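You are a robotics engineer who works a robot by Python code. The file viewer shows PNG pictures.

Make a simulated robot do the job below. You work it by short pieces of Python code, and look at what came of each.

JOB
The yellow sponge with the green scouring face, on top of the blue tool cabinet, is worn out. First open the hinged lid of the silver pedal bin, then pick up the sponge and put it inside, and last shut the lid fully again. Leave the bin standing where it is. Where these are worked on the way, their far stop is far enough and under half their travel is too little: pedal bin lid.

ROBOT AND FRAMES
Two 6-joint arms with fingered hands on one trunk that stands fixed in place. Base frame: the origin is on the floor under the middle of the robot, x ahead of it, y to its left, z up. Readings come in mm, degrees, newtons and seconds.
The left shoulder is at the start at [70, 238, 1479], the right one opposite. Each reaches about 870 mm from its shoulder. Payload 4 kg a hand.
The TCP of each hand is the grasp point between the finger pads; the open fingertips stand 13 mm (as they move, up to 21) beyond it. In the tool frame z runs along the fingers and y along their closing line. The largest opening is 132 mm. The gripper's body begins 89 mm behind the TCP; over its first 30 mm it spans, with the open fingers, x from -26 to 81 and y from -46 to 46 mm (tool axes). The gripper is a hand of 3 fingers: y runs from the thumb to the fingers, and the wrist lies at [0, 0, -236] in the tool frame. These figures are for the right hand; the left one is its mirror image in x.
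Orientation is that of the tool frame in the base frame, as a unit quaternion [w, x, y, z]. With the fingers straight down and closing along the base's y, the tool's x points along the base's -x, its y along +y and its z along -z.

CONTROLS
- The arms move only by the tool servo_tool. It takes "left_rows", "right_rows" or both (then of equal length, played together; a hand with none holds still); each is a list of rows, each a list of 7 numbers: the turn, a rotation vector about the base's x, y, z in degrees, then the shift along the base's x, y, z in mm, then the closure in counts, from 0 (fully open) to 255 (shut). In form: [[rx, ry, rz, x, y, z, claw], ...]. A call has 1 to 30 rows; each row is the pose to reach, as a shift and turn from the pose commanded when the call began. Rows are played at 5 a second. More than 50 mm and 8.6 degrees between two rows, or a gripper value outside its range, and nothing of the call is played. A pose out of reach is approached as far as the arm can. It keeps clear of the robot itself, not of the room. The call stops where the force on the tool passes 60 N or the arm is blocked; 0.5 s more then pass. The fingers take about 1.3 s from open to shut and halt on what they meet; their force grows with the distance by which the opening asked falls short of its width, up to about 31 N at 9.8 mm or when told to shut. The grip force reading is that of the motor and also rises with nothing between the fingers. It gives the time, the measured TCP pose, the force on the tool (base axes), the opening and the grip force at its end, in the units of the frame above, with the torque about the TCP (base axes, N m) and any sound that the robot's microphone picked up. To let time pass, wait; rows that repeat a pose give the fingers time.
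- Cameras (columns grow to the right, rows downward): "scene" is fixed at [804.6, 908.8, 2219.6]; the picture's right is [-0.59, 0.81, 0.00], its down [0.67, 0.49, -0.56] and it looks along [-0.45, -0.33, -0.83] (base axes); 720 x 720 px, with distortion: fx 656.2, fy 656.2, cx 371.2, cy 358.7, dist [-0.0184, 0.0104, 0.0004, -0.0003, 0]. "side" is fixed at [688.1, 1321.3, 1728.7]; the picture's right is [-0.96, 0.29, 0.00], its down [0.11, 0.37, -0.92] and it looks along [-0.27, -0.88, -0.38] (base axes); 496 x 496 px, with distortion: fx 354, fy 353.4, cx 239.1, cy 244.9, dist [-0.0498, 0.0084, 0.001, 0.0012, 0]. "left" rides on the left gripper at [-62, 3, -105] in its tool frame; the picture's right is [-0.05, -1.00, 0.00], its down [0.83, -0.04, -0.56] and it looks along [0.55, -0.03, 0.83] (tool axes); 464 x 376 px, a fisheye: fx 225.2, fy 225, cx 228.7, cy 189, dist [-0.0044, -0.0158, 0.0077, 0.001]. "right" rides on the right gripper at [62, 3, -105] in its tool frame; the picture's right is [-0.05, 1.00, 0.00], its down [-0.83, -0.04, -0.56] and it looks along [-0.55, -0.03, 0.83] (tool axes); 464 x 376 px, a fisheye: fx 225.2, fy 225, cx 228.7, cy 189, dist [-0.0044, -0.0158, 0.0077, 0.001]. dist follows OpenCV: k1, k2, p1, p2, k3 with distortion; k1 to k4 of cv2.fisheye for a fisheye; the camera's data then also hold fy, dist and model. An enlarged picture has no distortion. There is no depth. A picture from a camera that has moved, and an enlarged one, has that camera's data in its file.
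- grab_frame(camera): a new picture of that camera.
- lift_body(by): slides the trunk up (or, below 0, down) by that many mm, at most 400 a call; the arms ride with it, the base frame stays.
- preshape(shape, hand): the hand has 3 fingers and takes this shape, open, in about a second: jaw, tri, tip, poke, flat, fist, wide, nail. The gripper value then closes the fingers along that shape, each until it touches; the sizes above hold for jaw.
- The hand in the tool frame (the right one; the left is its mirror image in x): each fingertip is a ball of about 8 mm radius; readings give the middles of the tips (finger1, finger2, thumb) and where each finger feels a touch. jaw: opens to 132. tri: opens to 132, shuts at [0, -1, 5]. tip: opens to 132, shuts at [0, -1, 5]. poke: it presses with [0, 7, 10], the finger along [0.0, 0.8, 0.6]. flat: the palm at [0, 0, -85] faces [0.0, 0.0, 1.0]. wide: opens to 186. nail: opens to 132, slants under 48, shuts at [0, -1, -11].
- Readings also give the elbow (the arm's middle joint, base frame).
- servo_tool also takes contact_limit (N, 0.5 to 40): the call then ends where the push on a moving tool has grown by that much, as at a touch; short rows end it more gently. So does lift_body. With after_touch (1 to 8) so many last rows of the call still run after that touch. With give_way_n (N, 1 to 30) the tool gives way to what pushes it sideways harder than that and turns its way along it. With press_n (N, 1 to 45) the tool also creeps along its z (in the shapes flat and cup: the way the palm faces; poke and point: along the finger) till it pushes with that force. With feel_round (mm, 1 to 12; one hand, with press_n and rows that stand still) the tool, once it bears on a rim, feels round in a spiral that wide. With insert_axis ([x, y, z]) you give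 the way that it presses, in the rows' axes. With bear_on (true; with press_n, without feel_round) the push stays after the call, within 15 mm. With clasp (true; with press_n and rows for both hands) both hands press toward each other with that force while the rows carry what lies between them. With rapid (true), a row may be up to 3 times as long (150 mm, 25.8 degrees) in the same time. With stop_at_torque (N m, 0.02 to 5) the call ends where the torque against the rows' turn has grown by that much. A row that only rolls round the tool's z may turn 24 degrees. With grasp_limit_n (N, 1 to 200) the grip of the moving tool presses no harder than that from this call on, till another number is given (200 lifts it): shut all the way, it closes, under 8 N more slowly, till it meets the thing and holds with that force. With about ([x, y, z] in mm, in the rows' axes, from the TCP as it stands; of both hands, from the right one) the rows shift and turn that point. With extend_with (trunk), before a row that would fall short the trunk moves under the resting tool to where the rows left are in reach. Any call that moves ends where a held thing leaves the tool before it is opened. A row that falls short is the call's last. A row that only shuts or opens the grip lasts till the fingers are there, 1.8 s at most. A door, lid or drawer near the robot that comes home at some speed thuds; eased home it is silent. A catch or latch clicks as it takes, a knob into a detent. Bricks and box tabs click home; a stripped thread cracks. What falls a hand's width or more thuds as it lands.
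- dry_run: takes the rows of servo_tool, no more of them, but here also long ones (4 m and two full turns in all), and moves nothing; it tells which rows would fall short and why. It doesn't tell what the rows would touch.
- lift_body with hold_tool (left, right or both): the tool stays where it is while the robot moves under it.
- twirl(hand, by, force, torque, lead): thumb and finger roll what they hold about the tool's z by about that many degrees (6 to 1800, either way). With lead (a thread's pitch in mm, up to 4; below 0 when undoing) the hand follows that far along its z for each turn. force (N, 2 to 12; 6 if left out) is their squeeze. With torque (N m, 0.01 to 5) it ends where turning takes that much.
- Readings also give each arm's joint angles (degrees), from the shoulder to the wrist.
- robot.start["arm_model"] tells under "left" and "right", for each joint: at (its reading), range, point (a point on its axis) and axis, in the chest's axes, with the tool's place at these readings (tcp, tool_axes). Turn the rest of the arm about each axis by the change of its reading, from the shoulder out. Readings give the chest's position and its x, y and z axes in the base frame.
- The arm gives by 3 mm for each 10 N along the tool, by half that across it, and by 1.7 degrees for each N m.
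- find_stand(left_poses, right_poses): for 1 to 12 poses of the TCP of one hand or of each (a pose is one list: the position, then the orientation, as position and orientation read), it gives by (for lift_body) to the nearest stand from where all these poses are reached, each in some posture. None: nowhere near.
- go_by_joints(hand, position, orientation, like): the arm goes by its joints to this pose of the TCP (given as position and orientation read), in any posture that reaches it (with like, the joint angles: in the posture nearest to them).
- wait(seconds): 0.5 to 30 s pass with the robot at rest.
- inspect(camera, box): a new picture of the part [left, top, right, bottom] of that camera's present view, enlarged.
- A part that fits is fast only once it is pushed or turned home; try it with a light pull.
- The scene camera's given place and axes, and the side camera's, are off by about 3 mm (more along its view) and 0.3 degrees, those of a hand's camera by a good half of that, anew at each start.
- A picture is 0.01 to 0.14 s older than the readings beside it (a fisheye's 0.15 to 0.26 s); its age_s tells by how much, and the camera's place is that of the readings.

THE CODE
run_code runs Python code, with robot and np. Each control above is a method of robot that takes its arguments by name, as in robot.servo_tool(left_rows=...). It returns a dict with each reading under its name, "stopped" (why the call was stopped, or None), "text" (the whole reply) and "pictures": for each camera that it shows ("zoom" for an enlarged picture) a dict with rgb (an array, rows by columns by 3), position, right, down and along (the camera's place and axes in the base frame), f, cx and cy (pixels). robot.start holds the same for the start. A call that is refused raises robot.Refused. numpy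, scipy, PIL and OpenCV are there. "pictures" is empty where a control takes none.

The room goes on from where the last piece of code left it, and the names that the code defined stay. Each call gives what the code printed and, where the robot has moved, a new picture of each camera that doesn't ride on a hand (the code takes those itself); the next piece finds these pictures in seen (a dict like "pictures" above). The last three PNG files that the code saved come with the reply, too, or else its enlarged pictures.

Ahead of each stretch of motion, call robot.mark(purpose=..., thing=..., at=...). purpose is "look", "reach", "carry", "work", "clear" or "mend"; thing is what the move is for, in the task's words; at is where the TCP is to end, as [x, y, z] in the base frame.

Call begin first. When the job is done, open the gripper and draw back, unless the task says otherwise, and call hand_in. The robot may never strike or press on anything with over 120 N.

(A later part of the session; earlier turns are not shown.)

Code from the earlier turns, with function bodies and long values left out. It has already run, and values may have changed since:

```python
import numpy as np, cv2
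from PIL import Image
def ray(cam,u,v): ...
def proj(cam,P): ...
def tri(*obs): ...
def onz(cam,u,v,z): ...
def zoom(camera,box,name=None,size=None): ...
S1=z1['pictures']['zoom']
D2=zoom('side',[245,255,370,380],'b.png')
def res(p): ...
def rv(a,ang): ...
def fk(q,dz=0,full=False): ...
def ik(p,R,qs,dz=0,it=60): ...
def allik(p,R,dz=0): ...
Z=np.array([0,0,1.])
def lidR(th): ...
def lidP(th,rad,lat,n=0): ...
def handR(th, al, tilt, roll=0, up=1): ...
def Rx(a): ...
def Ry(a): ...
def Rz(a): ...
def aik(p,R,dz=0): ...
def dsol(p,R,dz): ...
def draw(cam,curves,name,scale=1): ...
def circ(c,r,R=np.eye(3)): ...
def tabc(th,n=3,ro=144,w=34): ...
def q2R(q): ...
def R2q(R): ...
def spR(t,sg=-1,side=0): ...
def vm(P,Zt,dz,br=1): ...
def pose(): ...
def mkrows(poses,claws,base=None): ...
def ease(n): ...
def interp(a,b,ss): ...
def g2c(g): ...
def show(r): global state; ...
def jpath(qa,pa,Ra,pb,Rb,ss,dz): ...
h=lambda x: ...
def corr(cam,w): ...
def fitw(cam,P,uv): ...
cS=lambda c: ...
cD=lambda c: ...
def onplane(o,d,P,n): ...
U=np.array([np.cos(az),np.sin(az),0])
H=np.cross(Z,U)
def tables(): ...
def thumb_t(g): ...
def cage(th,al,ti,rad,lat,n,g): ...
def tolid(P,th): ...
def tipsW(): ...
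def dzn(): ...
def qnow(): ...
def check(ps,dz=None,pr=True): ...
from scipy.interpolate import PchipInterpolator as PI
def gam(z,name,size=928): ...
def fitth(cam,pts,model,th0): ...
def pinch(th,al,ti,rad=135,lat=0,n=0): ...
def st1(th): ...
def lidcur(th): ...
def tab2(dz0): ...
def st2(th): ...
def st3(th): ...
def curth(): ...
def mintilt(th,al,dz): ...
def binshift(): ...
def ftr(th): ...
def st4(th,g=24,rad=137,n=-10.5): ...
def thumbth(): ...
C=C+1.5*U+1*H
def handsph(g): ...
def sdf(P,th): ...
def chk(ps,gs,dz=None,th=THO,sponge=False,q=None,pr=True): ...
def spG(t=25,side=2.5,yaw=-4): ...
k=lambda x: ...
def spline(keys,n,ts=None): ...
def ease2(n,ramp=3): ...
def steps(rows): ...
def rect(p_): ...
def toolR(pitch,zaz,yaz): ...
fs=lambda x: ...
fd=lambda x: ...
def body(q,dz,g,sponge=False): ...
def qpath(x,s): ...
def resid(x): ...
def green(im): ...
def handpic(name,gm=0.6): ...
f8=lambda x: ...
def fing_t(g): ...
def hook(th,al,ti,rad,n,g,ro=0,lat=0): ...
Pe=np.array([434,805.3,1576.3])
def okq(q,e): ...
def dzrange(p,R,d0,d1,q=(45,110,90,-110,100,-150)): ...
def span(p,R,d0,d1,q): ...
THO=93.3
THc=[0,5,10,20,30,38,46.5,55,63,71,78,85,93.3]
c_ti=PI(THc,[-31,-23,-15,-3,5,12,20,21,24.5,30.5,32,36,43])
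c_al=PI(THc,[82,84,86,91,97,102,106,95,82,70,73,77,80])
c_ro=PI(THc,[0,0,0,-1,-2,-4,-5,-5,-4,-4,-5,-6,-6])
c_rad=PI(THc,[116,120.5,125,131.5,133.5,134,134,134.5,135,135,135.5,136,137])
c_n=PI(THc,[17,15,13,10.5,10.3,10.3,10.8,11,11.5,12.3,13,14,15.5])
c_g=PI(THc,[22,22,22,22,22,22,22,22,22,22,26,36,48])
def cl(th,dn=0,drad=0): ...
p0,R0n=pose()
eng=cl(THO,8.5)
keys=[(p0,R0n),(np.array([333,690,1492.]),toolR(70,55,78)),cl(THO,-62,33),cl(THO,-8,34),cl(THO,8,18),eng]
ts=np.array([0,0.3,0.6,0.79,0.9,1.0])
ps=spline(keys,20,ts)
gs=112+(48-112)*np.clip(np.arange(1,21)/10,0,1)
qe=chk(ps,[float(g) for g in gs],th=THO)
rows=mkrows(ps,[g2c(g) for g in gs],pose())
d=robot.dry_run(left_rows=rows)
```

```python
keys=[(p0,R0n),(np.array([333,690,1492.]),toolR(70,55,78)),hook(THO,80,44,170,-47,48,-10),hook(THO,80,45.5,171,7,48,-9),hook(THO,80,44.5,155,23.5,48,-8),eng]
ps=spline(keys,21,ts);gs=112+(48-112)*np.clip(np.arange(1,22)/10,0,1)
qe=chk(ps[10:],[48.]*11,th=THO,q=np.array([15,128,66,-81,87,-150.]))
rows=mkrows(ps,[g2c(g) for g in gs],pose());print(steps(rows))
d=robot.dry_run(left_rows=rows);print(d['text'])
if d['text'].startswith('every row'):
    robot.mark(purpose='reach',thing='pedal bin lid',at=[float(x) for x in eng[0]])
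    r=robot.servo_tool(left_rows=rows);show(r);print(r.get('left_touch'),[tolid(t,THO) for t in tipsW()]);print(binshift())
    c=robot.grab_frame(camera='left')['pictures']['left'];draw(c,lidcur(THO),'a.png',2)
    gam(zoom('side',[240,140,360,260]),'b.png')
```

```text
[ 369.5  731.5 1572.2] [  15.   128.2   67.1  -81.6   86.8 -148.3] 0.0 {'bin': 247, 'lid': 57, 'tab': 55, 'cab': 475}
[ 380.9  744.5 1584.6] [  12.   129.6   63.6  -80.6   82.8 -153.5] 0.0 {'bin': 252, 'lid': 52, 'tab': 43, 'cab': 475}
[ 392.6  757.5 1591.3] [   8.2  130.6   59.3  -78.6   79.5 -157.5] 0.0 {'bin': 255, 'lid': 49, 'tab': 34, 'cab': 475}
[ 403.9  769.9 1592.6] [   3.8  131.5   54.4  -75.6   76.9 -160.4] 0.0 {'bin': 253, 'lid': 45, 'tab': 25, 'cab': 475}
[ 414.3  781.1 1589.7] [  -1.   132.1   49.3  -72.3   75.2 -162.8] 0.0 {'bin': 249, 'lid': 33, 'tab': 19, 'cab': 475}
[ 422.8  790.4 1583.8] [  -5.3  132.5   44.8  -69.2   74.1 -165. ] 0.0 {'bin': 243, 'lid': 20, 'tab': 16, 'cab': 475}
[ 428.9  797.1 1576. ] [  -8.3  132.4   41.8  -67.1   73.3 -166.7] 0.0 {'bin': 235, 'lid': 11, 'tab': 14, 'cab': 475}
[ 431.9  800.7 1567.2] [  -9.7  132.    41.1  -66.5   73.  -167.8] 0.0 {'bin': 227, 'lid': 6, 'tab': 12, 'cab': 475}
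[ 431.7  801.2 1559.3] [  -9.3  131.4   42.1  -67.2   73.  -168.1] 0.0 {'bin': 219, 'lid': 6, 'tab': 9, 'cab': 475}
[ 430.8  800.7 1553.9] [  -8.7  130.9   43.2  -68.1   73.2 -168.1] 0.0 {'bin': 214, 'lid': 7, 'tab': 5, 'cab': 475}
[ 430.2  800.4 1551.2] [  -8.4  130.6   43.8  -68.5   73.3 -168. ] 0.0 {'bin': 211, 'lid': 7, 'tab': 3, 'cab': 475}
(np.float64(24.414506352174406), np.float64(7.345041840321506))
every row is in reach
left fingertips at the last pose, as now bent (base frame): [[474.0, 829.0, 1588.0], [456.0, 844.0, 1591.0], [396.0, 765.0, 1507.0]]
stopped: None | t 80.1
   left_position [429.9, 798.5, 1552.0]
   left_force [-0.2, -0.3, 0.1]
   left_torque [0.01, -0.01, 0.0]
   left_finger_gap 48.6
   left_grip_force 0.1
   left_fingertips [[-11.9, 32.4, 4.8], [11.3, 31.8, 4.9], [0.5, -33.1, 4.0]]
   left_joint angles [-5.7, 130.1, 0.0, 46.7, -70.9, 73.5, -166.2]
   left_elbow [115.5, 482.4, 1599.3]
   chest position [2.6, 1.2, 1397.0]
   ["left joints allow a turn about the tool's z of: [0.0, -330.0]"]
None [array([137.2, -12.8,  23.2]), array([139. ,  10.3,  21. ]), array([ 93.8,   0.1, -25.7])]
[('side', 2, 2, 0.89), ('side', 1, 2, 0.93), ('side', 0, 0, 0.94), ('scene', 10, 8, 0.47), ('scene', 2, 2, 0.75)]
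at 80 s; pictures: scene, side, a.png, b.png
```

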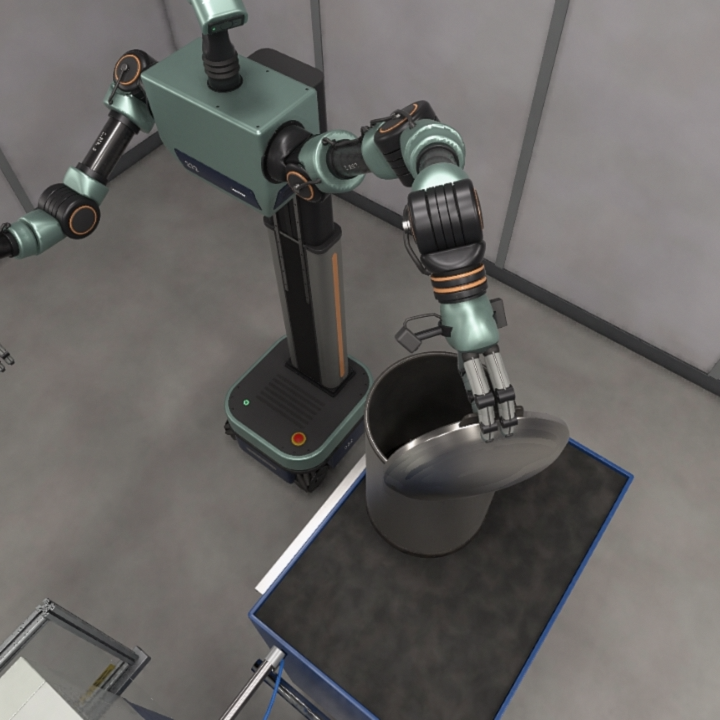

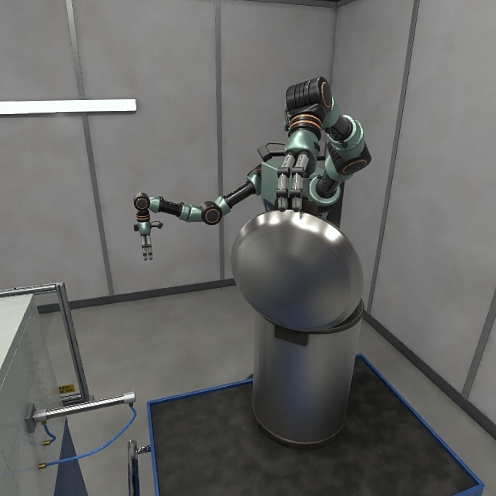

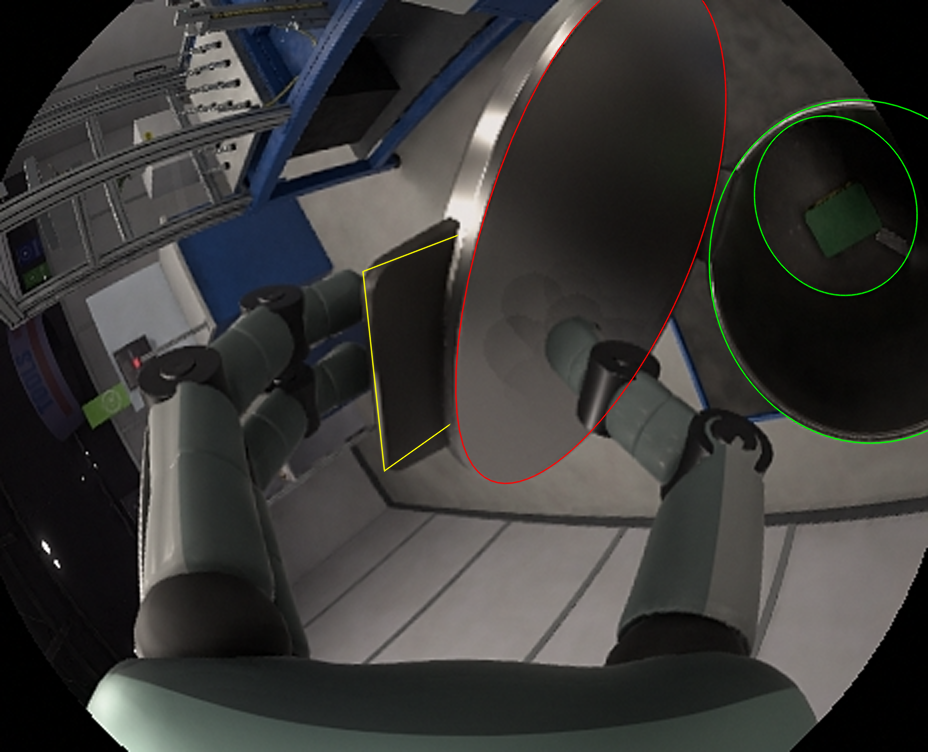

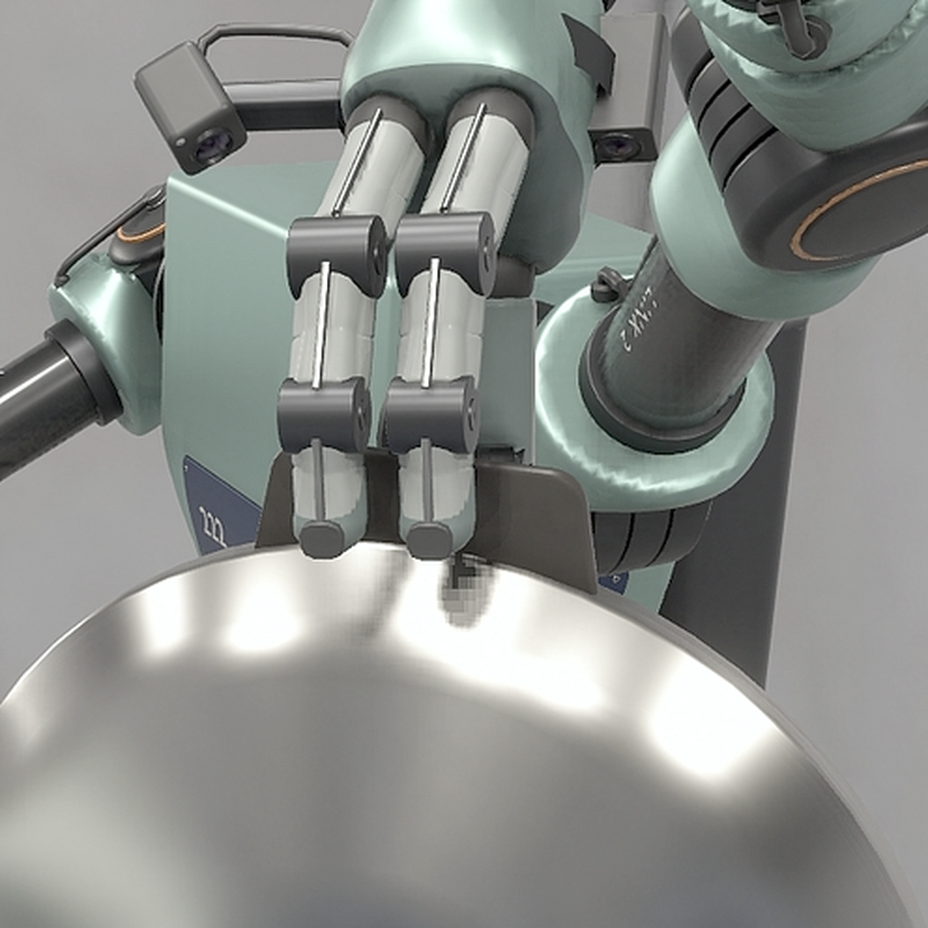

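```python
tt=95+(71-95)*ease(11)
ps=[cl(min(t,THO),max(0,t-THO)*4.6) for t in tt]
rows=mkrows(ps,[g2c(float(c_g(min(t,THO)))) for t in tt],pose());print(steps(rows))
d=robot.dry_run(left_rows=rows);print(d['text'])
if d['text'].startswith('every row'):
    robot.mark(purpose='work',thing='pedal bin lid',at=[float(x) for x in cl(0)[0]])
    r=robot.servo_tool(left_rows=rows);show(r);print(r.get('left_touch'),[tolid(t,71) for t in tipsW()],ftr(71));print(binshift())
    c=robot.grab_frame(camera='left')['pictures']['left'];draw(c,lidcur(71),'a.png',2)
    if r['stopped'] is None and abs(r['left_joint angles'][1]-111)<6:
        r=robot.lift_body(by=-163,hold_tool='left');show(r);print(r.get('left_touch'),[tolid(t,71) for t in tipsW()],ftr(71))
        c=robot.grab_frame(camera='left')['pictures']['left'];draw(c,lidcur(71),'b.png',2)
```

```text
(np.float64(11.40892269472297), np.float64(2.3389935908801713))
every row is in reach
left fingertips at the last pose, as now bent (base frame): [[387.0, 737.0, 1566.0], [368.0, 750.0, 1572.0], [343.0, 716.0, 1521.0]]
stopped: None | t 82.6
   left_position [359.5, 728.0, 1548.2]
   left_force [0.2, 0.1, 0.5]
   left_torque [0.03, -0.01, -0.02]
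   left_finger_gap 22.4
   left_grip_force 0.0
   left_fingertips [[-12.1, 17.4, 4.9], [12.4, 18.4, 5.6], [0.0, -19.8, 4.7]]
   left_joint angles [34.8, 110.7, 0.0, 92.9, -117.1, 97.2, -147.4]
   left_elbow [28.2, 535.0, 1504.8]
   chest position [3.6, 3.0, 1398.8]
   ["left joints allow a turn about the tool's z of: [20.0, -320.0]"]
None [array([130.3, -10.2,  11.9]), array([137.8,  13.2,  11.8]), array([115.8,   5.4, -20.9])] tangential 0.4 radial 0.4 lateral -0.1
[('side', 2, 2, 0.92), ('side', 1, 2, 0.92), ('side', 0, 0, 0.94), ('scene', 5, 2, 0.56), ('scene', 2, 2, 0.75)]
stopped: None | t 85.6
   left_position [359.3, 726.0, 1548.4]
   left_force [0.6, -0.1, -0.4]
   left_torque [0.01, -0.01, 0.04]
   left_finger_gap 22.2
   left_grip_force 0.1
   left_fingertips [[-12.1, 17.4, 4.9], [12.4, 18.4, 5.6], [0.0, -19.8, 4.7]]
   left_joint angles [6.9, 143.8, 0.0, 54.4, -79.2, 82.1, -164.7]
   left_elbow [69.3, 425.5, 1493.8]
   chest position [3.8, 0.9, 1236.6]
   []
None [array([131.1, -11.3,  10.5]), array([138.6,  12. ,  10.3]), array([116.5,   4.2, -22.4])] tangential 0.2 radial -0.5 lateral -0.5
at 86 s; pictures: scene, side, a.png, b.png
```

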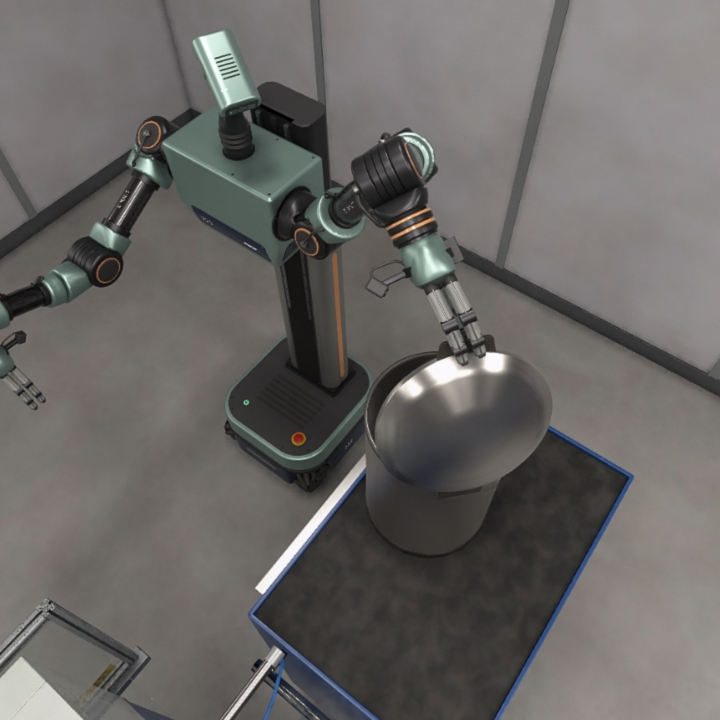

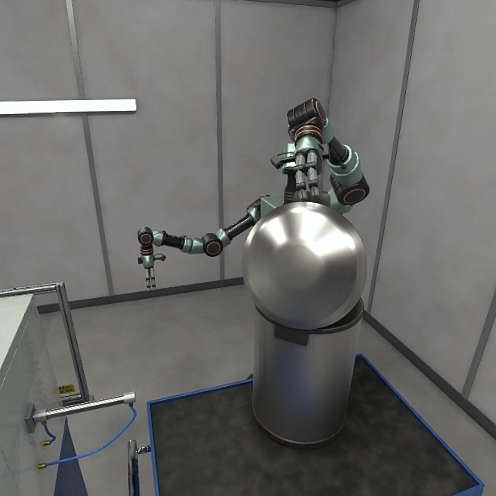

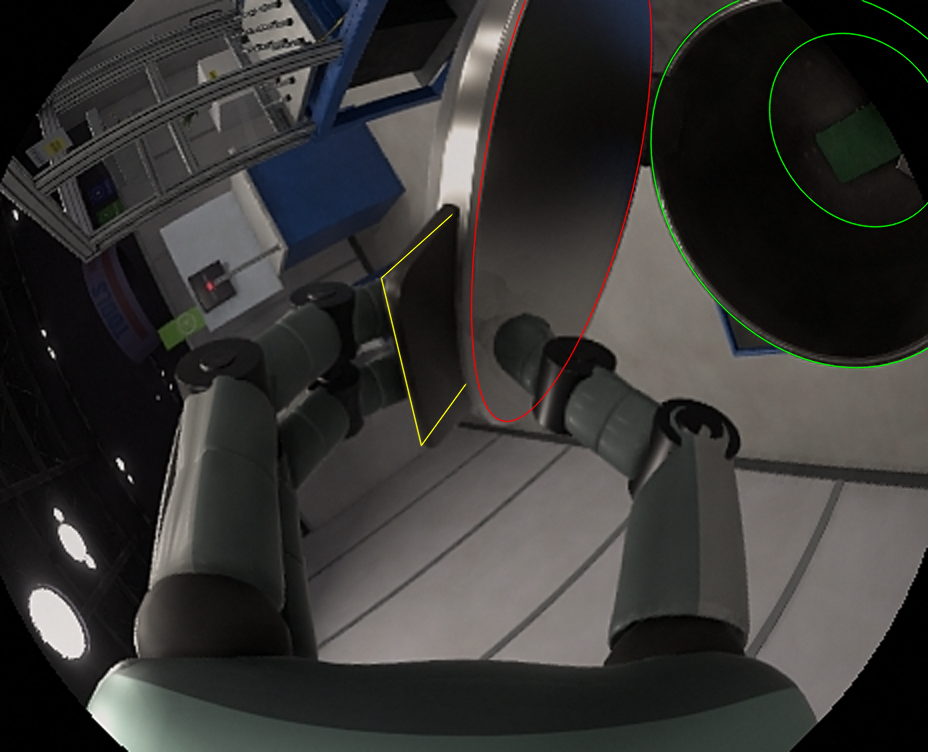

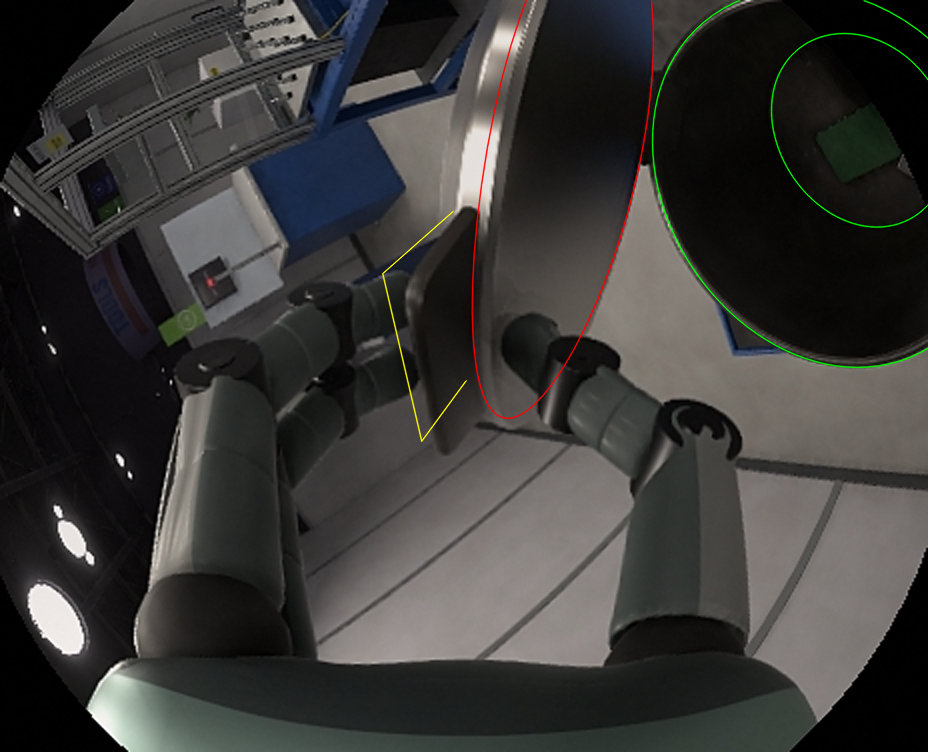

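```python
TB=47.3
print(ik(*cl(TB),[65,110,94,-97,94,-147],dzn(),200),ik(*cl(TB),[27,144,54,-55,77,-165],dzn()-148,200))
tt=71+(TB-71)*ease(11)
ps=[cl(t) for t in tt];chk(ps[::2],[22.]*6,th=tt[::2])
rows=mkrows(ps,[g2c(22)]*len(ps),pose());print(steps(rows))
d=robot.dry_run(left_rows=rows);print(d['text'])
if d['text'].startswith('every row'):
    r=robot.servo_tool(left_rows=rows);show(r);print(r.get('left_touch'),[tolid(t,TB) for t in tipsW()],ftr(TB));print(binshift())
    c=robot.grab_frame(camera='left')['pictures']['left'];draw(c,lidcur(TB),'a.png',2)
    if r['stopped'] is None and abs(r['left_joint angles'][1]-109)<6:
        r=robot.lift_body(by=-148,hold_tool='left');show(r);print(r.get('left_touch'),[tolid(t,TB) for t in tipsW()],ftr(TB))
        c=robot.grab_frame(camera='left')['pictures']['left'];draw(c,lidcur(TB),'b.png',2)
```

```text
(array([  66.5,  108.5,   94.1,  -98.4,   95.4, -146.4]), np.float64(0.002133773966433211)) (array([  26.2,  144.5,   52.7,  -54.3,   78.2, -165.3]), np.float64(0.00039045813608729063))
[ 356.2  722.4 1546.4] [   8.8  143.2   57.7  -80.5   81.7 -162.1] 0.0 {'bin': 229, 'lid': 2, 'tab': -1, 'cab': 352}
[ 344.9  709.1 1540.3] [  15.4  141.3   63.1  -79.5   82.3 -158.1] 0.0 {'bin': 223, 'lid': 3, 'tab': -1, 'cab': 352}
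[ 330.4  692.6 1530.3] [  25.8  137.1   71.   -79.2   82.5 -153.5] 0.0 {'bin': 207, 'lid': 4, 'tab': -1, 'cab': 352}
[ 316.2  676.6 1517.1] [  39.1  129.8   80.4  -82.6   83.5 -148.6] 0.0 {'bin': 187, 'lid': 2, 'tab': -1, 'cab': 345}
[ 304.8  664.1 1504. ] [  54.2  119.    88.8  -89.8   87.8 -146.4] 0.0 {'bin': 168, 'lid': 0, 'tab': -1, 'cab': 317}
[ 297.6  656.4 1494.7] [  66.5  108.5   94.1  -98.4   95.4 -146.4] 0.0 {'bin': 155, 'lid': 0, 'tab': -1, 'cab': 284}
(np.float64(12.766768561167547), np.float64(5.078274657673279))
every row is in reach
left fingertips at the last pose, as now bent (base frame): [[313.0, 659.0, 1511.0], [299.0, 678.0, 1505.0], [298.0, 650.0, 1475.0]]
stopped: None | t 88.3
   left_position [298.9, 656.1, 1492.6]
   left_force [-0.4, -0.2, -0.5]
   left_torque [-0.03, 0.02, -0.02]
   left_finger_gap 22.2
   left_grip_force 0.0
   left_fingertips [[-12.1, 17.4, 4.9], [12.4, 18.4, 5.6], [0.0, -19.8, 4.7]]
   left_joint angles [66.8, 108.7, 0.0, 94.6, -98.4, 95.6, -146.1]
   left_elbow [-13.7, 538.5, 1306.8]
   chest position [3.5, 1.4, 1236.6]
   ["left joints allow a turn about the tool's z of: [20.0, -310.0]"]
[None, None, [-0.9, -12.0, 6.8]] [array([135.4, -12.8,   9.4]), array([127.8,  10.5,   8.5]), array([120.5,  -7.9, -26.5])] tangential -0.6 radial -0.1 lateral 0.2
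[('side', 2, 2, 0.92), ('side', 1, 2, 0.93), ('side', 0, 0, 0.93), ('scene', 5, 2, 0.77), ('scene', 2, 2, 0.75)]
stopped: None | t 91.2
   left_position [297.3, 657.3, 1494.9]
   left_force [0.0, -0.6, -0.6]
   left_torque [-0.03, 0.0, -0.02]
   left_finger_gap 21.8
   left_grip_force 0.0
   left_fingertips [[-12.1, 17.4, 4.9], [12.4, 18.4, 5.6], [0.0, -19.8, 4.7]]
   left_joint angles [26.5, 144.7, 0.0, 52.9, -54.5, 78.4, -165.1]
   left_elbow [-20.1, 421.5, 1339.2]
   chest position [3.5, 0.8, 1089.4]
   []
[None, None, [0.4, -12.8, 8.3]] [array([137.2, -10.9,  10.7]), array([129.6,  12.4,   9.9]), array([122.4,  -5.9, -25.1])] tangential -0.7 radial -0.1 lateral -0.4
at 91 s; pictures: scene, side, a.png, b.png
```

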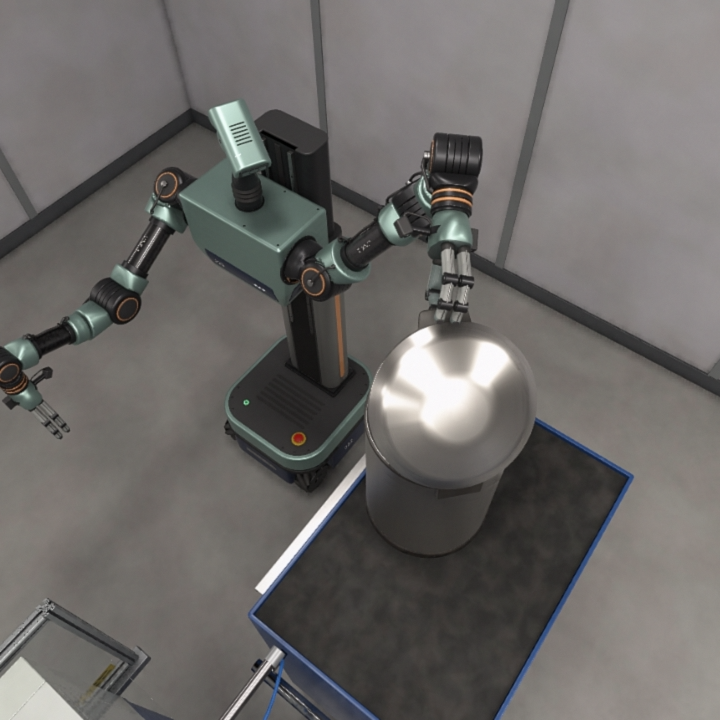

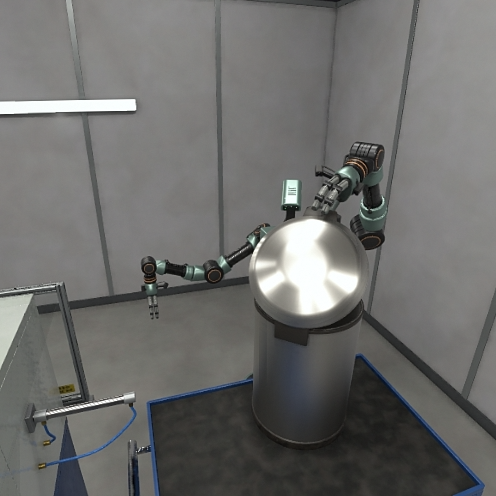

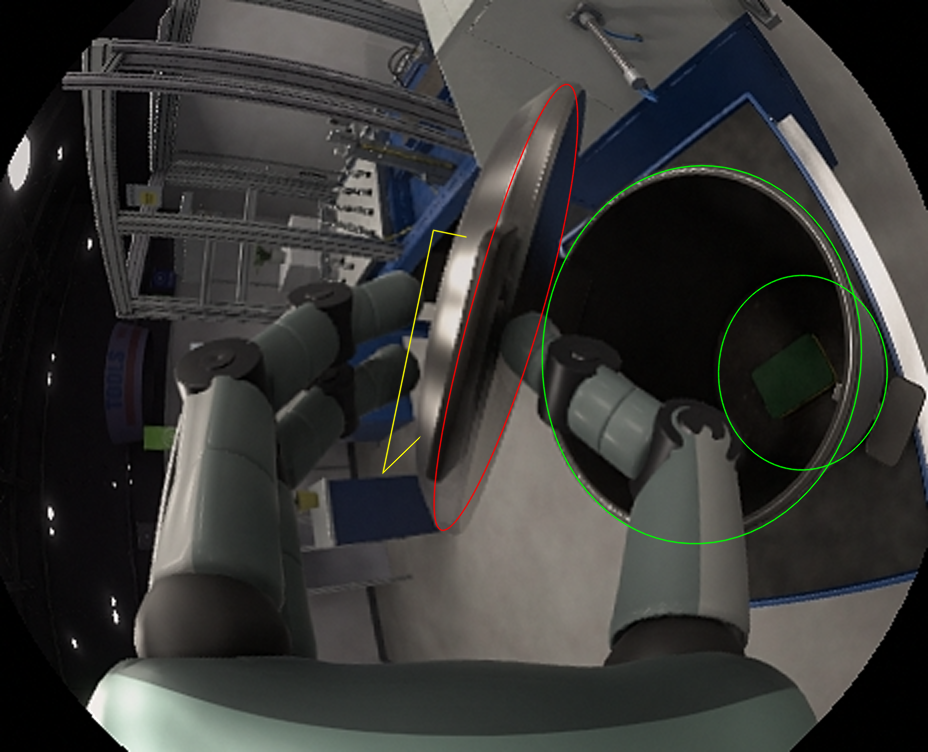

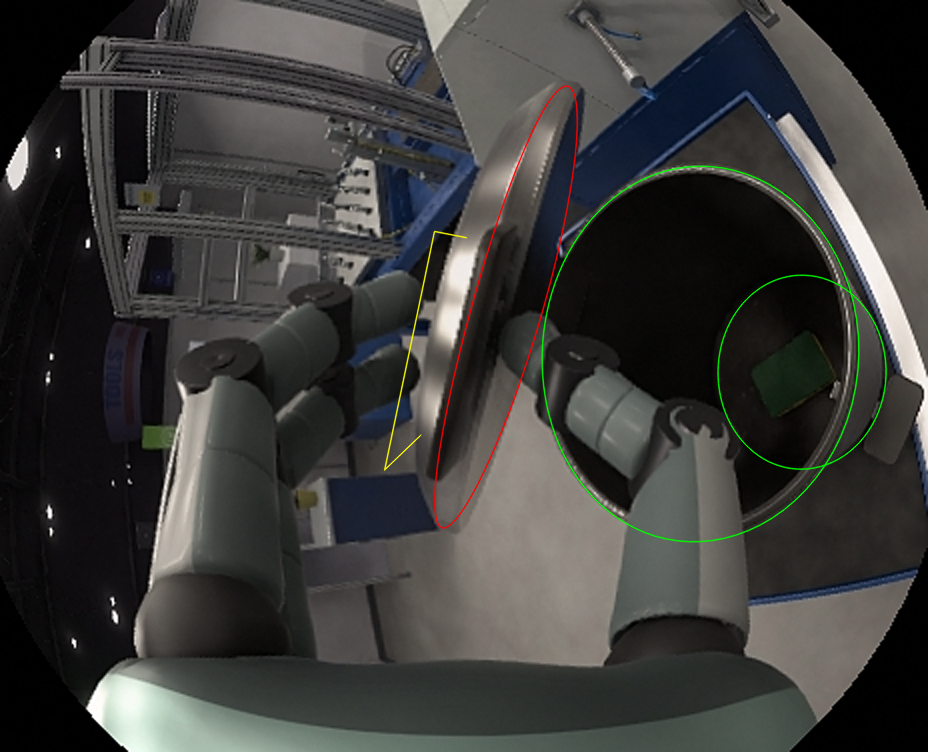

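```python
t_rad=PI([0,8,16,25,35,47.3],[134.5,134.3,133.5,131.5,128,122.6]);t_n=PI([0,8,16,25,35,47.3],[-15.2,-22,-26,-27.5,-27.5,-25.5]);t_lat=PI([0,16,30,47.3],[-2,-1,-2,-6])
def cl2(th):
    R=cl(th)[1];return lidP(th,float(t_rad(th)),float(t_lat(th)),float(t_n(th)))-R@thumb_t(22),R
w=np.array([1,2,3]+[3.6]*8+[3.3,2.8,2.3,1.9,1.5,1.2,1.0,0.8]);tt=TB*(1-np.cumsum(w)/w.sum());tt=np.maximum(tt,0)
ps=[cl2(t) for t in tt]
q=qnow()
for t,(p,R) in zip(tt,ps):
    q,e=ik(p,R,q,dzn());tw=p+R@thumb_t(22);print(round(t,1),q,round(e,1),'thumb r,z',round(np.hypot(*(tw-C)[:2]),1),round(tw[2],1),'fing',tolid(p+R@fing_t(22),t))
rows=mkrows(ps,[g2c(22)]*len(ps),pose());print(steps(rows))
d=robot.dry_run(left_rows=rows);print(d['text'])
if d['text'].startswith('every row'):
    r=robot.servo_tool(left_rows=rows);show(r);print(r.get('left_touch'),[tolid(t,0) for t in tipsW()],ftr(0));print(binshift())
    Lf=zoom('left',[150,90,330,270]);gam(Lf,'a.png')
    Df=zoom('side',[245,255,370,380]);gam(Df,'b.png')
    c=robot.grab_frame(camera='left')['pictures']['left'];draw(c,lidcur(0),'c.png',2)
```

```text
46.3 [  28.6  143.7   55.9  -56.    77.2 -164. ] 0.0 thumb r,z 60.4 1472.8 fing [133.7   0.7  11.3]
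44.4 [  32.2  142.8   60.9  -58.8   76.5 -162.1] 0.0 thumb r,z 66.7 1466.8 fing [134.    0.9  11. ]
41.6 [  35.4  142.2   65.8  -62.    77.1 -160.5] 0.0 thumb r,z 75.8 1457.3 fing [133.6   0.8  11. ]
38.1 [  38.6  141.7   71.1  -65.6   78.3 -158.6] 0.0 thumb r,z 86.0 1445.4 fing [132.9   0.5  11. ]
34.7 [  42.2  140.7   77.1  -69.8   79.2 -156.4] 0.0 thumb r,z 95.2 1433.0 fing [132.4   0.1  11.2]
31.3 [  45.6  139.5   82.9  -74.2   80.5 -154. ] 0.0 thumb r,z 103.5 1420.1 fing [132.   -0.5  11.4]
27.8 [  49.   137.9   88.7  -78.6   82.1 -151.1] 0.0 thumb r,z 111.0 1406.6 fing [131.4  -0.7  11.5]
24.4 [  52.5  135.8   94.4  -83.3   84.3 -148. ] 0.0 thumb r,z 117.6 1392.6 fing [130.7  -0.7  11.5]
21.0 [  55.6  133.4   99.5  -87.8   87.1 -145.1] 0.0 thumb r,z 123.0 1378.4 fing [129.7  -0.7  11.8]
17.5 [  57.9  131.   103.7  -91.4   90.3 -142.8] 0.0 thumb r,z 127.4 1364.2 fing [128.1  -0.7  12.3]
14.1 [  59.7  128.6  106.9  -94.3   93.9 -141. ] 0.0 thumb r,z 130.7 1349.9 fing [125.9  -0.7  12.9]
11.0 [  60.8  126.4  109.2  -96.4   97.2 -139.4] 0.0 thumb r,z 132.8 1337.3 fing [123.5  -0.6  13.8]
8.3 [  61.4  124.7  110.5  -97.7  100.  -138. ] 0.0 thumb r,z 134.0 1326.8 fing [121.2  -0.3  14.6]
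6.1 [  61.4  123.5  111.1  -98.3  102.1 -137. ] 0.0 thumb r,z 134.5 1318.2 fing [119.   -0.1  15.2]
4.3 [  61.5  122.5  111.5  -98.8  103.8 -136.1] 0.0 thumb r,z 134.7 1311.4 fing [117.3   0.2  15.8]
2.9 [  61.6  121.6  111.9  -99.2  105.2 -135.4] 0.0 thumb r,z 134.8 1306.1 fing [116.    0.4  16.3]
1.7 [  61.7  120.8  112.1  -99.6  106.3 -134.9] 0.0 thumb r,z 134.7 1301.9 fing [114.9   0.5  16.8]
0.8 [  61.8  120.2  112.3  -99.9  107.2 -134.4] 0.0 thumb r,z 134.6 1298.5 fing [114.1   0.7  17.2]
0.0 [  61.8  119.7  112.4 -100.1  107.9 -134.1] 0.0 thumb r,z 134.5 1295.8 fing [113.4   0.8  17.5]
(np.float64(15.603421850202137), np.float64(2.813445886867681))
every row is in reach
left fingertips at the last pose, as now bent (base frame): [[264.0, 605.0, 1327.0], [244.0, 619.0, 1327.0], [242.0, 595.0, 1294.0]]
stopped: None | t 95.5
   left_position [242.9, 596.7, 1317.0]
   left_force [-2.3, -2.3, 5.5]
   left_torque [0.12, -0.14, -0.04]
   left_finger_gap 23.6
   left_grip_force 0.0
   left_fingertips [[-12.3, 23.3, 6.3], [12.4, 18.4, 5.6], [0.0, -19.8, 4.7]]
   left_joint angles [62.1, 120.7, 0.0, 112.8, -99.3, 107.3, -133.5]
   left_elbow [-62.2, 513.3, 1192.2]
   chest position [0.8, -0.7, 1089.3]
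   ["left joints allow a turn about the tool's z of: [30.0, -300.0]"]
[[-8.6, 21.7, 15.1], None, None] [array([113.6, -12.7,  23. ]), array([120.1,  11.3,  19. ]), array([138.3,  -4. , -13.5])] tangential 5.5 radial 3.3 lateral 0.1
[('side', 2, 2, 0.93), ('side', 1, 2, 0.93), ('side', 0, 0, 0.94), ('scene', 5, 2, 0.89), ('scene', 2, 2, 0.76)]
at 95 s; pictures: scene, side, a.png, b.png, c.png
```

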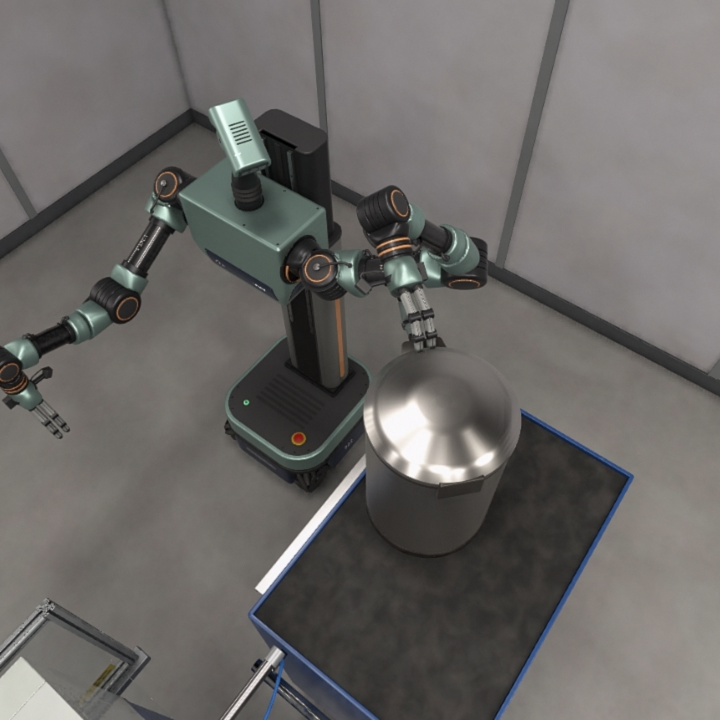

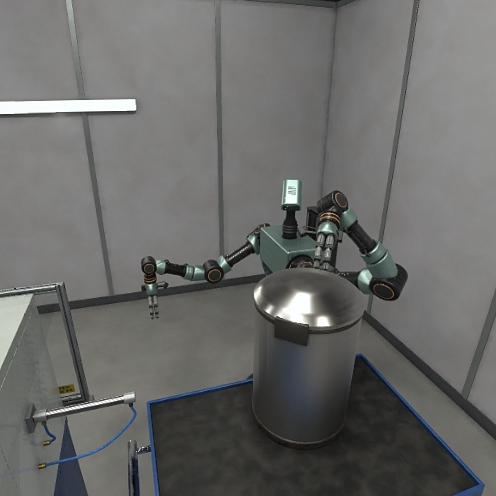

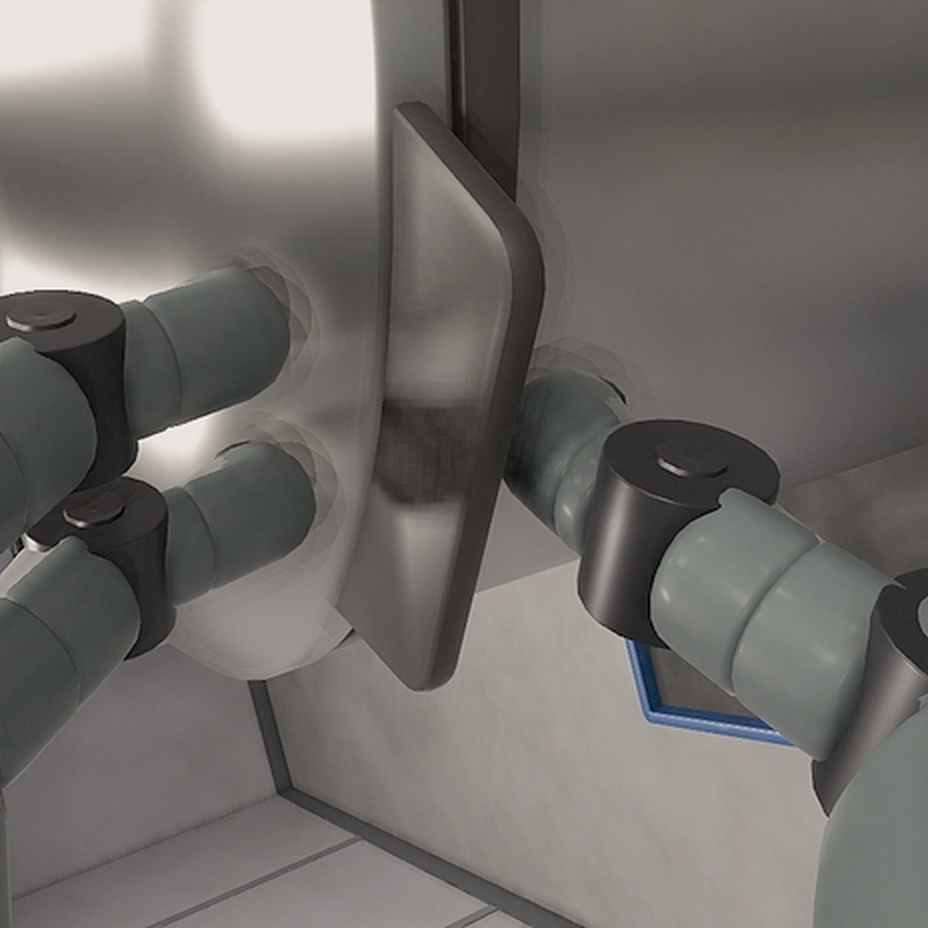

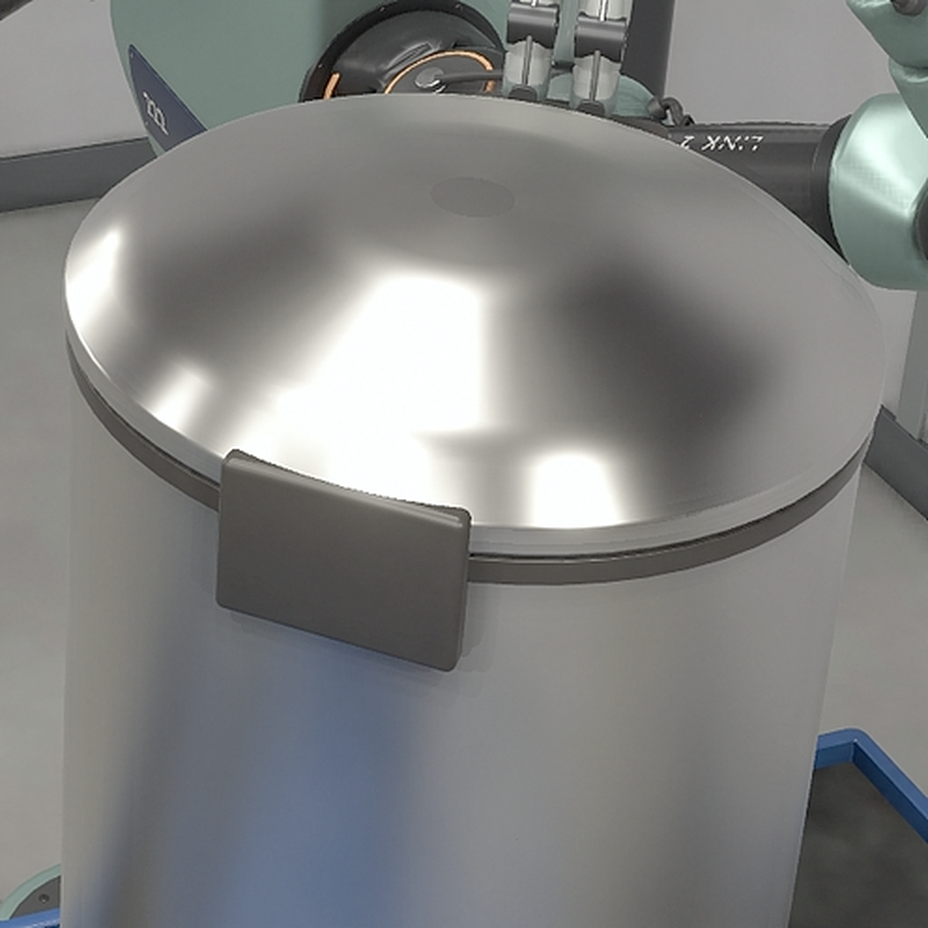

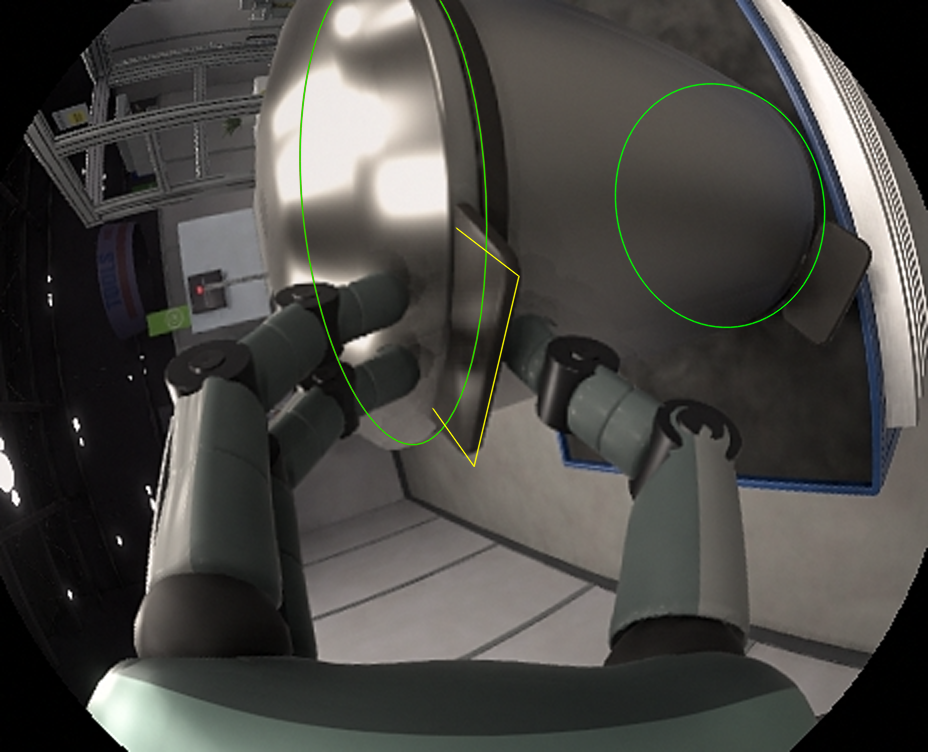

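```python
pb,Rb=ps[-1]
off=[(7,1.5),(19,3),(35,9),(52,20),(67,34),(78,47),(84,55)];gs=[38,58,80,102,120,132,132]
pw=[(pb-a*U+b*Z+0.25*a*H*(a>20),Rb) for a,b in off]
chk(pw,[float(g) for g in gs],th=0)
rows=mkrows(pw,[g2c(g) for g in gs],(pb,Rb));print(steps(rows))
d=robot.dry_run(left_rows=rows);print(d['text'])
if d['text'].startswith('every row'):
    robot.mark(purpose='clear',thing='pedal bin lid',at=[float(x) for x in pw[-1][0]])
    r=robot.servo_tool(left_rows=rows);show(r);print(r.get('left_touch'),[tolid(t,0) for t in tipsW()]);print(binshift())
    c=robot.grab_frame(camera='left')['pictures']['left'];uv=proj(c,lidP(0,130,0))[0]
    gam(zoom('left',[int(uv[0]-70),max(0,int(uv[1]-80)),int(uv[0]+70),max(0,int(uv[1]-80))+140]),'a.png')
    Df=zoom('side',[245,255,370,380]);Sf=zoom('scene',[340,320,560,570])
    Image.fromarray(np.hstack([D2['rgb'],Df['rgb']])).save('b.png');Image.fromarray(np.hstack([S1['rgb'],Sf['rgb']])).save('c.png')
```

```text
[ 240.1  596.4 1316.4] [  61.9  121.3  112.8  -98.5  107.4 -133.6] 0.0 {'bin': 11, 'lid': 6, 'tab': 7, 'cab': 175}
[ 231.9  587.7 1317.9] [  62.4  123.6  113.7  -96.   107.  -132.9] 0.0 {'bin': 28, 'lid': 19, 'tab': 20, 'cab': 179}
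[ 214.6  582.  1323.9] [  63.7  126.7  113.4  -93.1  106.7 -134. ] 0.0 {'bin': 48, 'lid': 34, 'tab': 37, 'cab': 183}
[ 199.8  572.5 1334.9] [  63.2  132.4  112.2  -88.2  104.1 -134.8] 0.0 {'bin': 70, 'lid': 55, 'tab': 56, 'cab': 199}
[ 186.8  564.1 1348.9] [  62.1  138.   110.1  -83.6  101.4 -136.4] 0.0 {'bin': 92, 'lid': 77, 'tab': 72, 'cab': 217}
[ 177.3  558.  1361.9] [  60.9  142.3  107.7  -80.1   99.6 -138.2] 0.0 {'bin': 106, 'lid': 95, 'tab': 85, 'cab': 230}
[ 172.1  554.6 1369.9] [  60.2  144.6  106.2  -78.2   98.7 -139.3] 0.0 {'bin': 112, 'lid': 104, 'tab': 90, 'cab': 237}
(np.float64(20.85815188361613), np.float64(0.0))
every row is in reach
left fingertips at the last pose, as now bent (base frame): [[193.0, 561.0, 1385.0], [171.0, 573.0, 1382.0], [169.0, 549.0, 1349.0]]
stopped: None | t 98.1
   left_position [174.3, 553.2, 1367.8]
   left_force [0.8, 0.3, -0.4]
   left_torque [0.0, 0.0, -0.01]
   left_finger_gap 131.1
   left_grip_force 0.0
   left_fingertips [[-12.0, 73.7, 4.3], [11.7, 74.2, 4.9], [0.5, -75.4, 4.3]]
   left_joint angles [60.3, 144.7, 0.0, 106.6, -77.9, 98.6, -139.0]
   left_elbow [-144.6, 423.5, 1246.5]
   chest position [0.5, 1.9, 1088.2]
   ["left joints allow a turn about the tool's z of: [30.0, -310.0]"]
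None [array([168. ,  10.9, 117.6]), array([170.4,  34.5, 117.8]), array([246.1,  12.9,  -9.9])]
[('side', 2, 2, 0.93), ('side', 1, 2, 0.93), ('side', 0, 0, 0.94), ('scene', 5, 2, 0.89), ('scene', 2, 2, 0.76)]
at 98 s; pictures: scene, side, a.png, b.png, c.png
```

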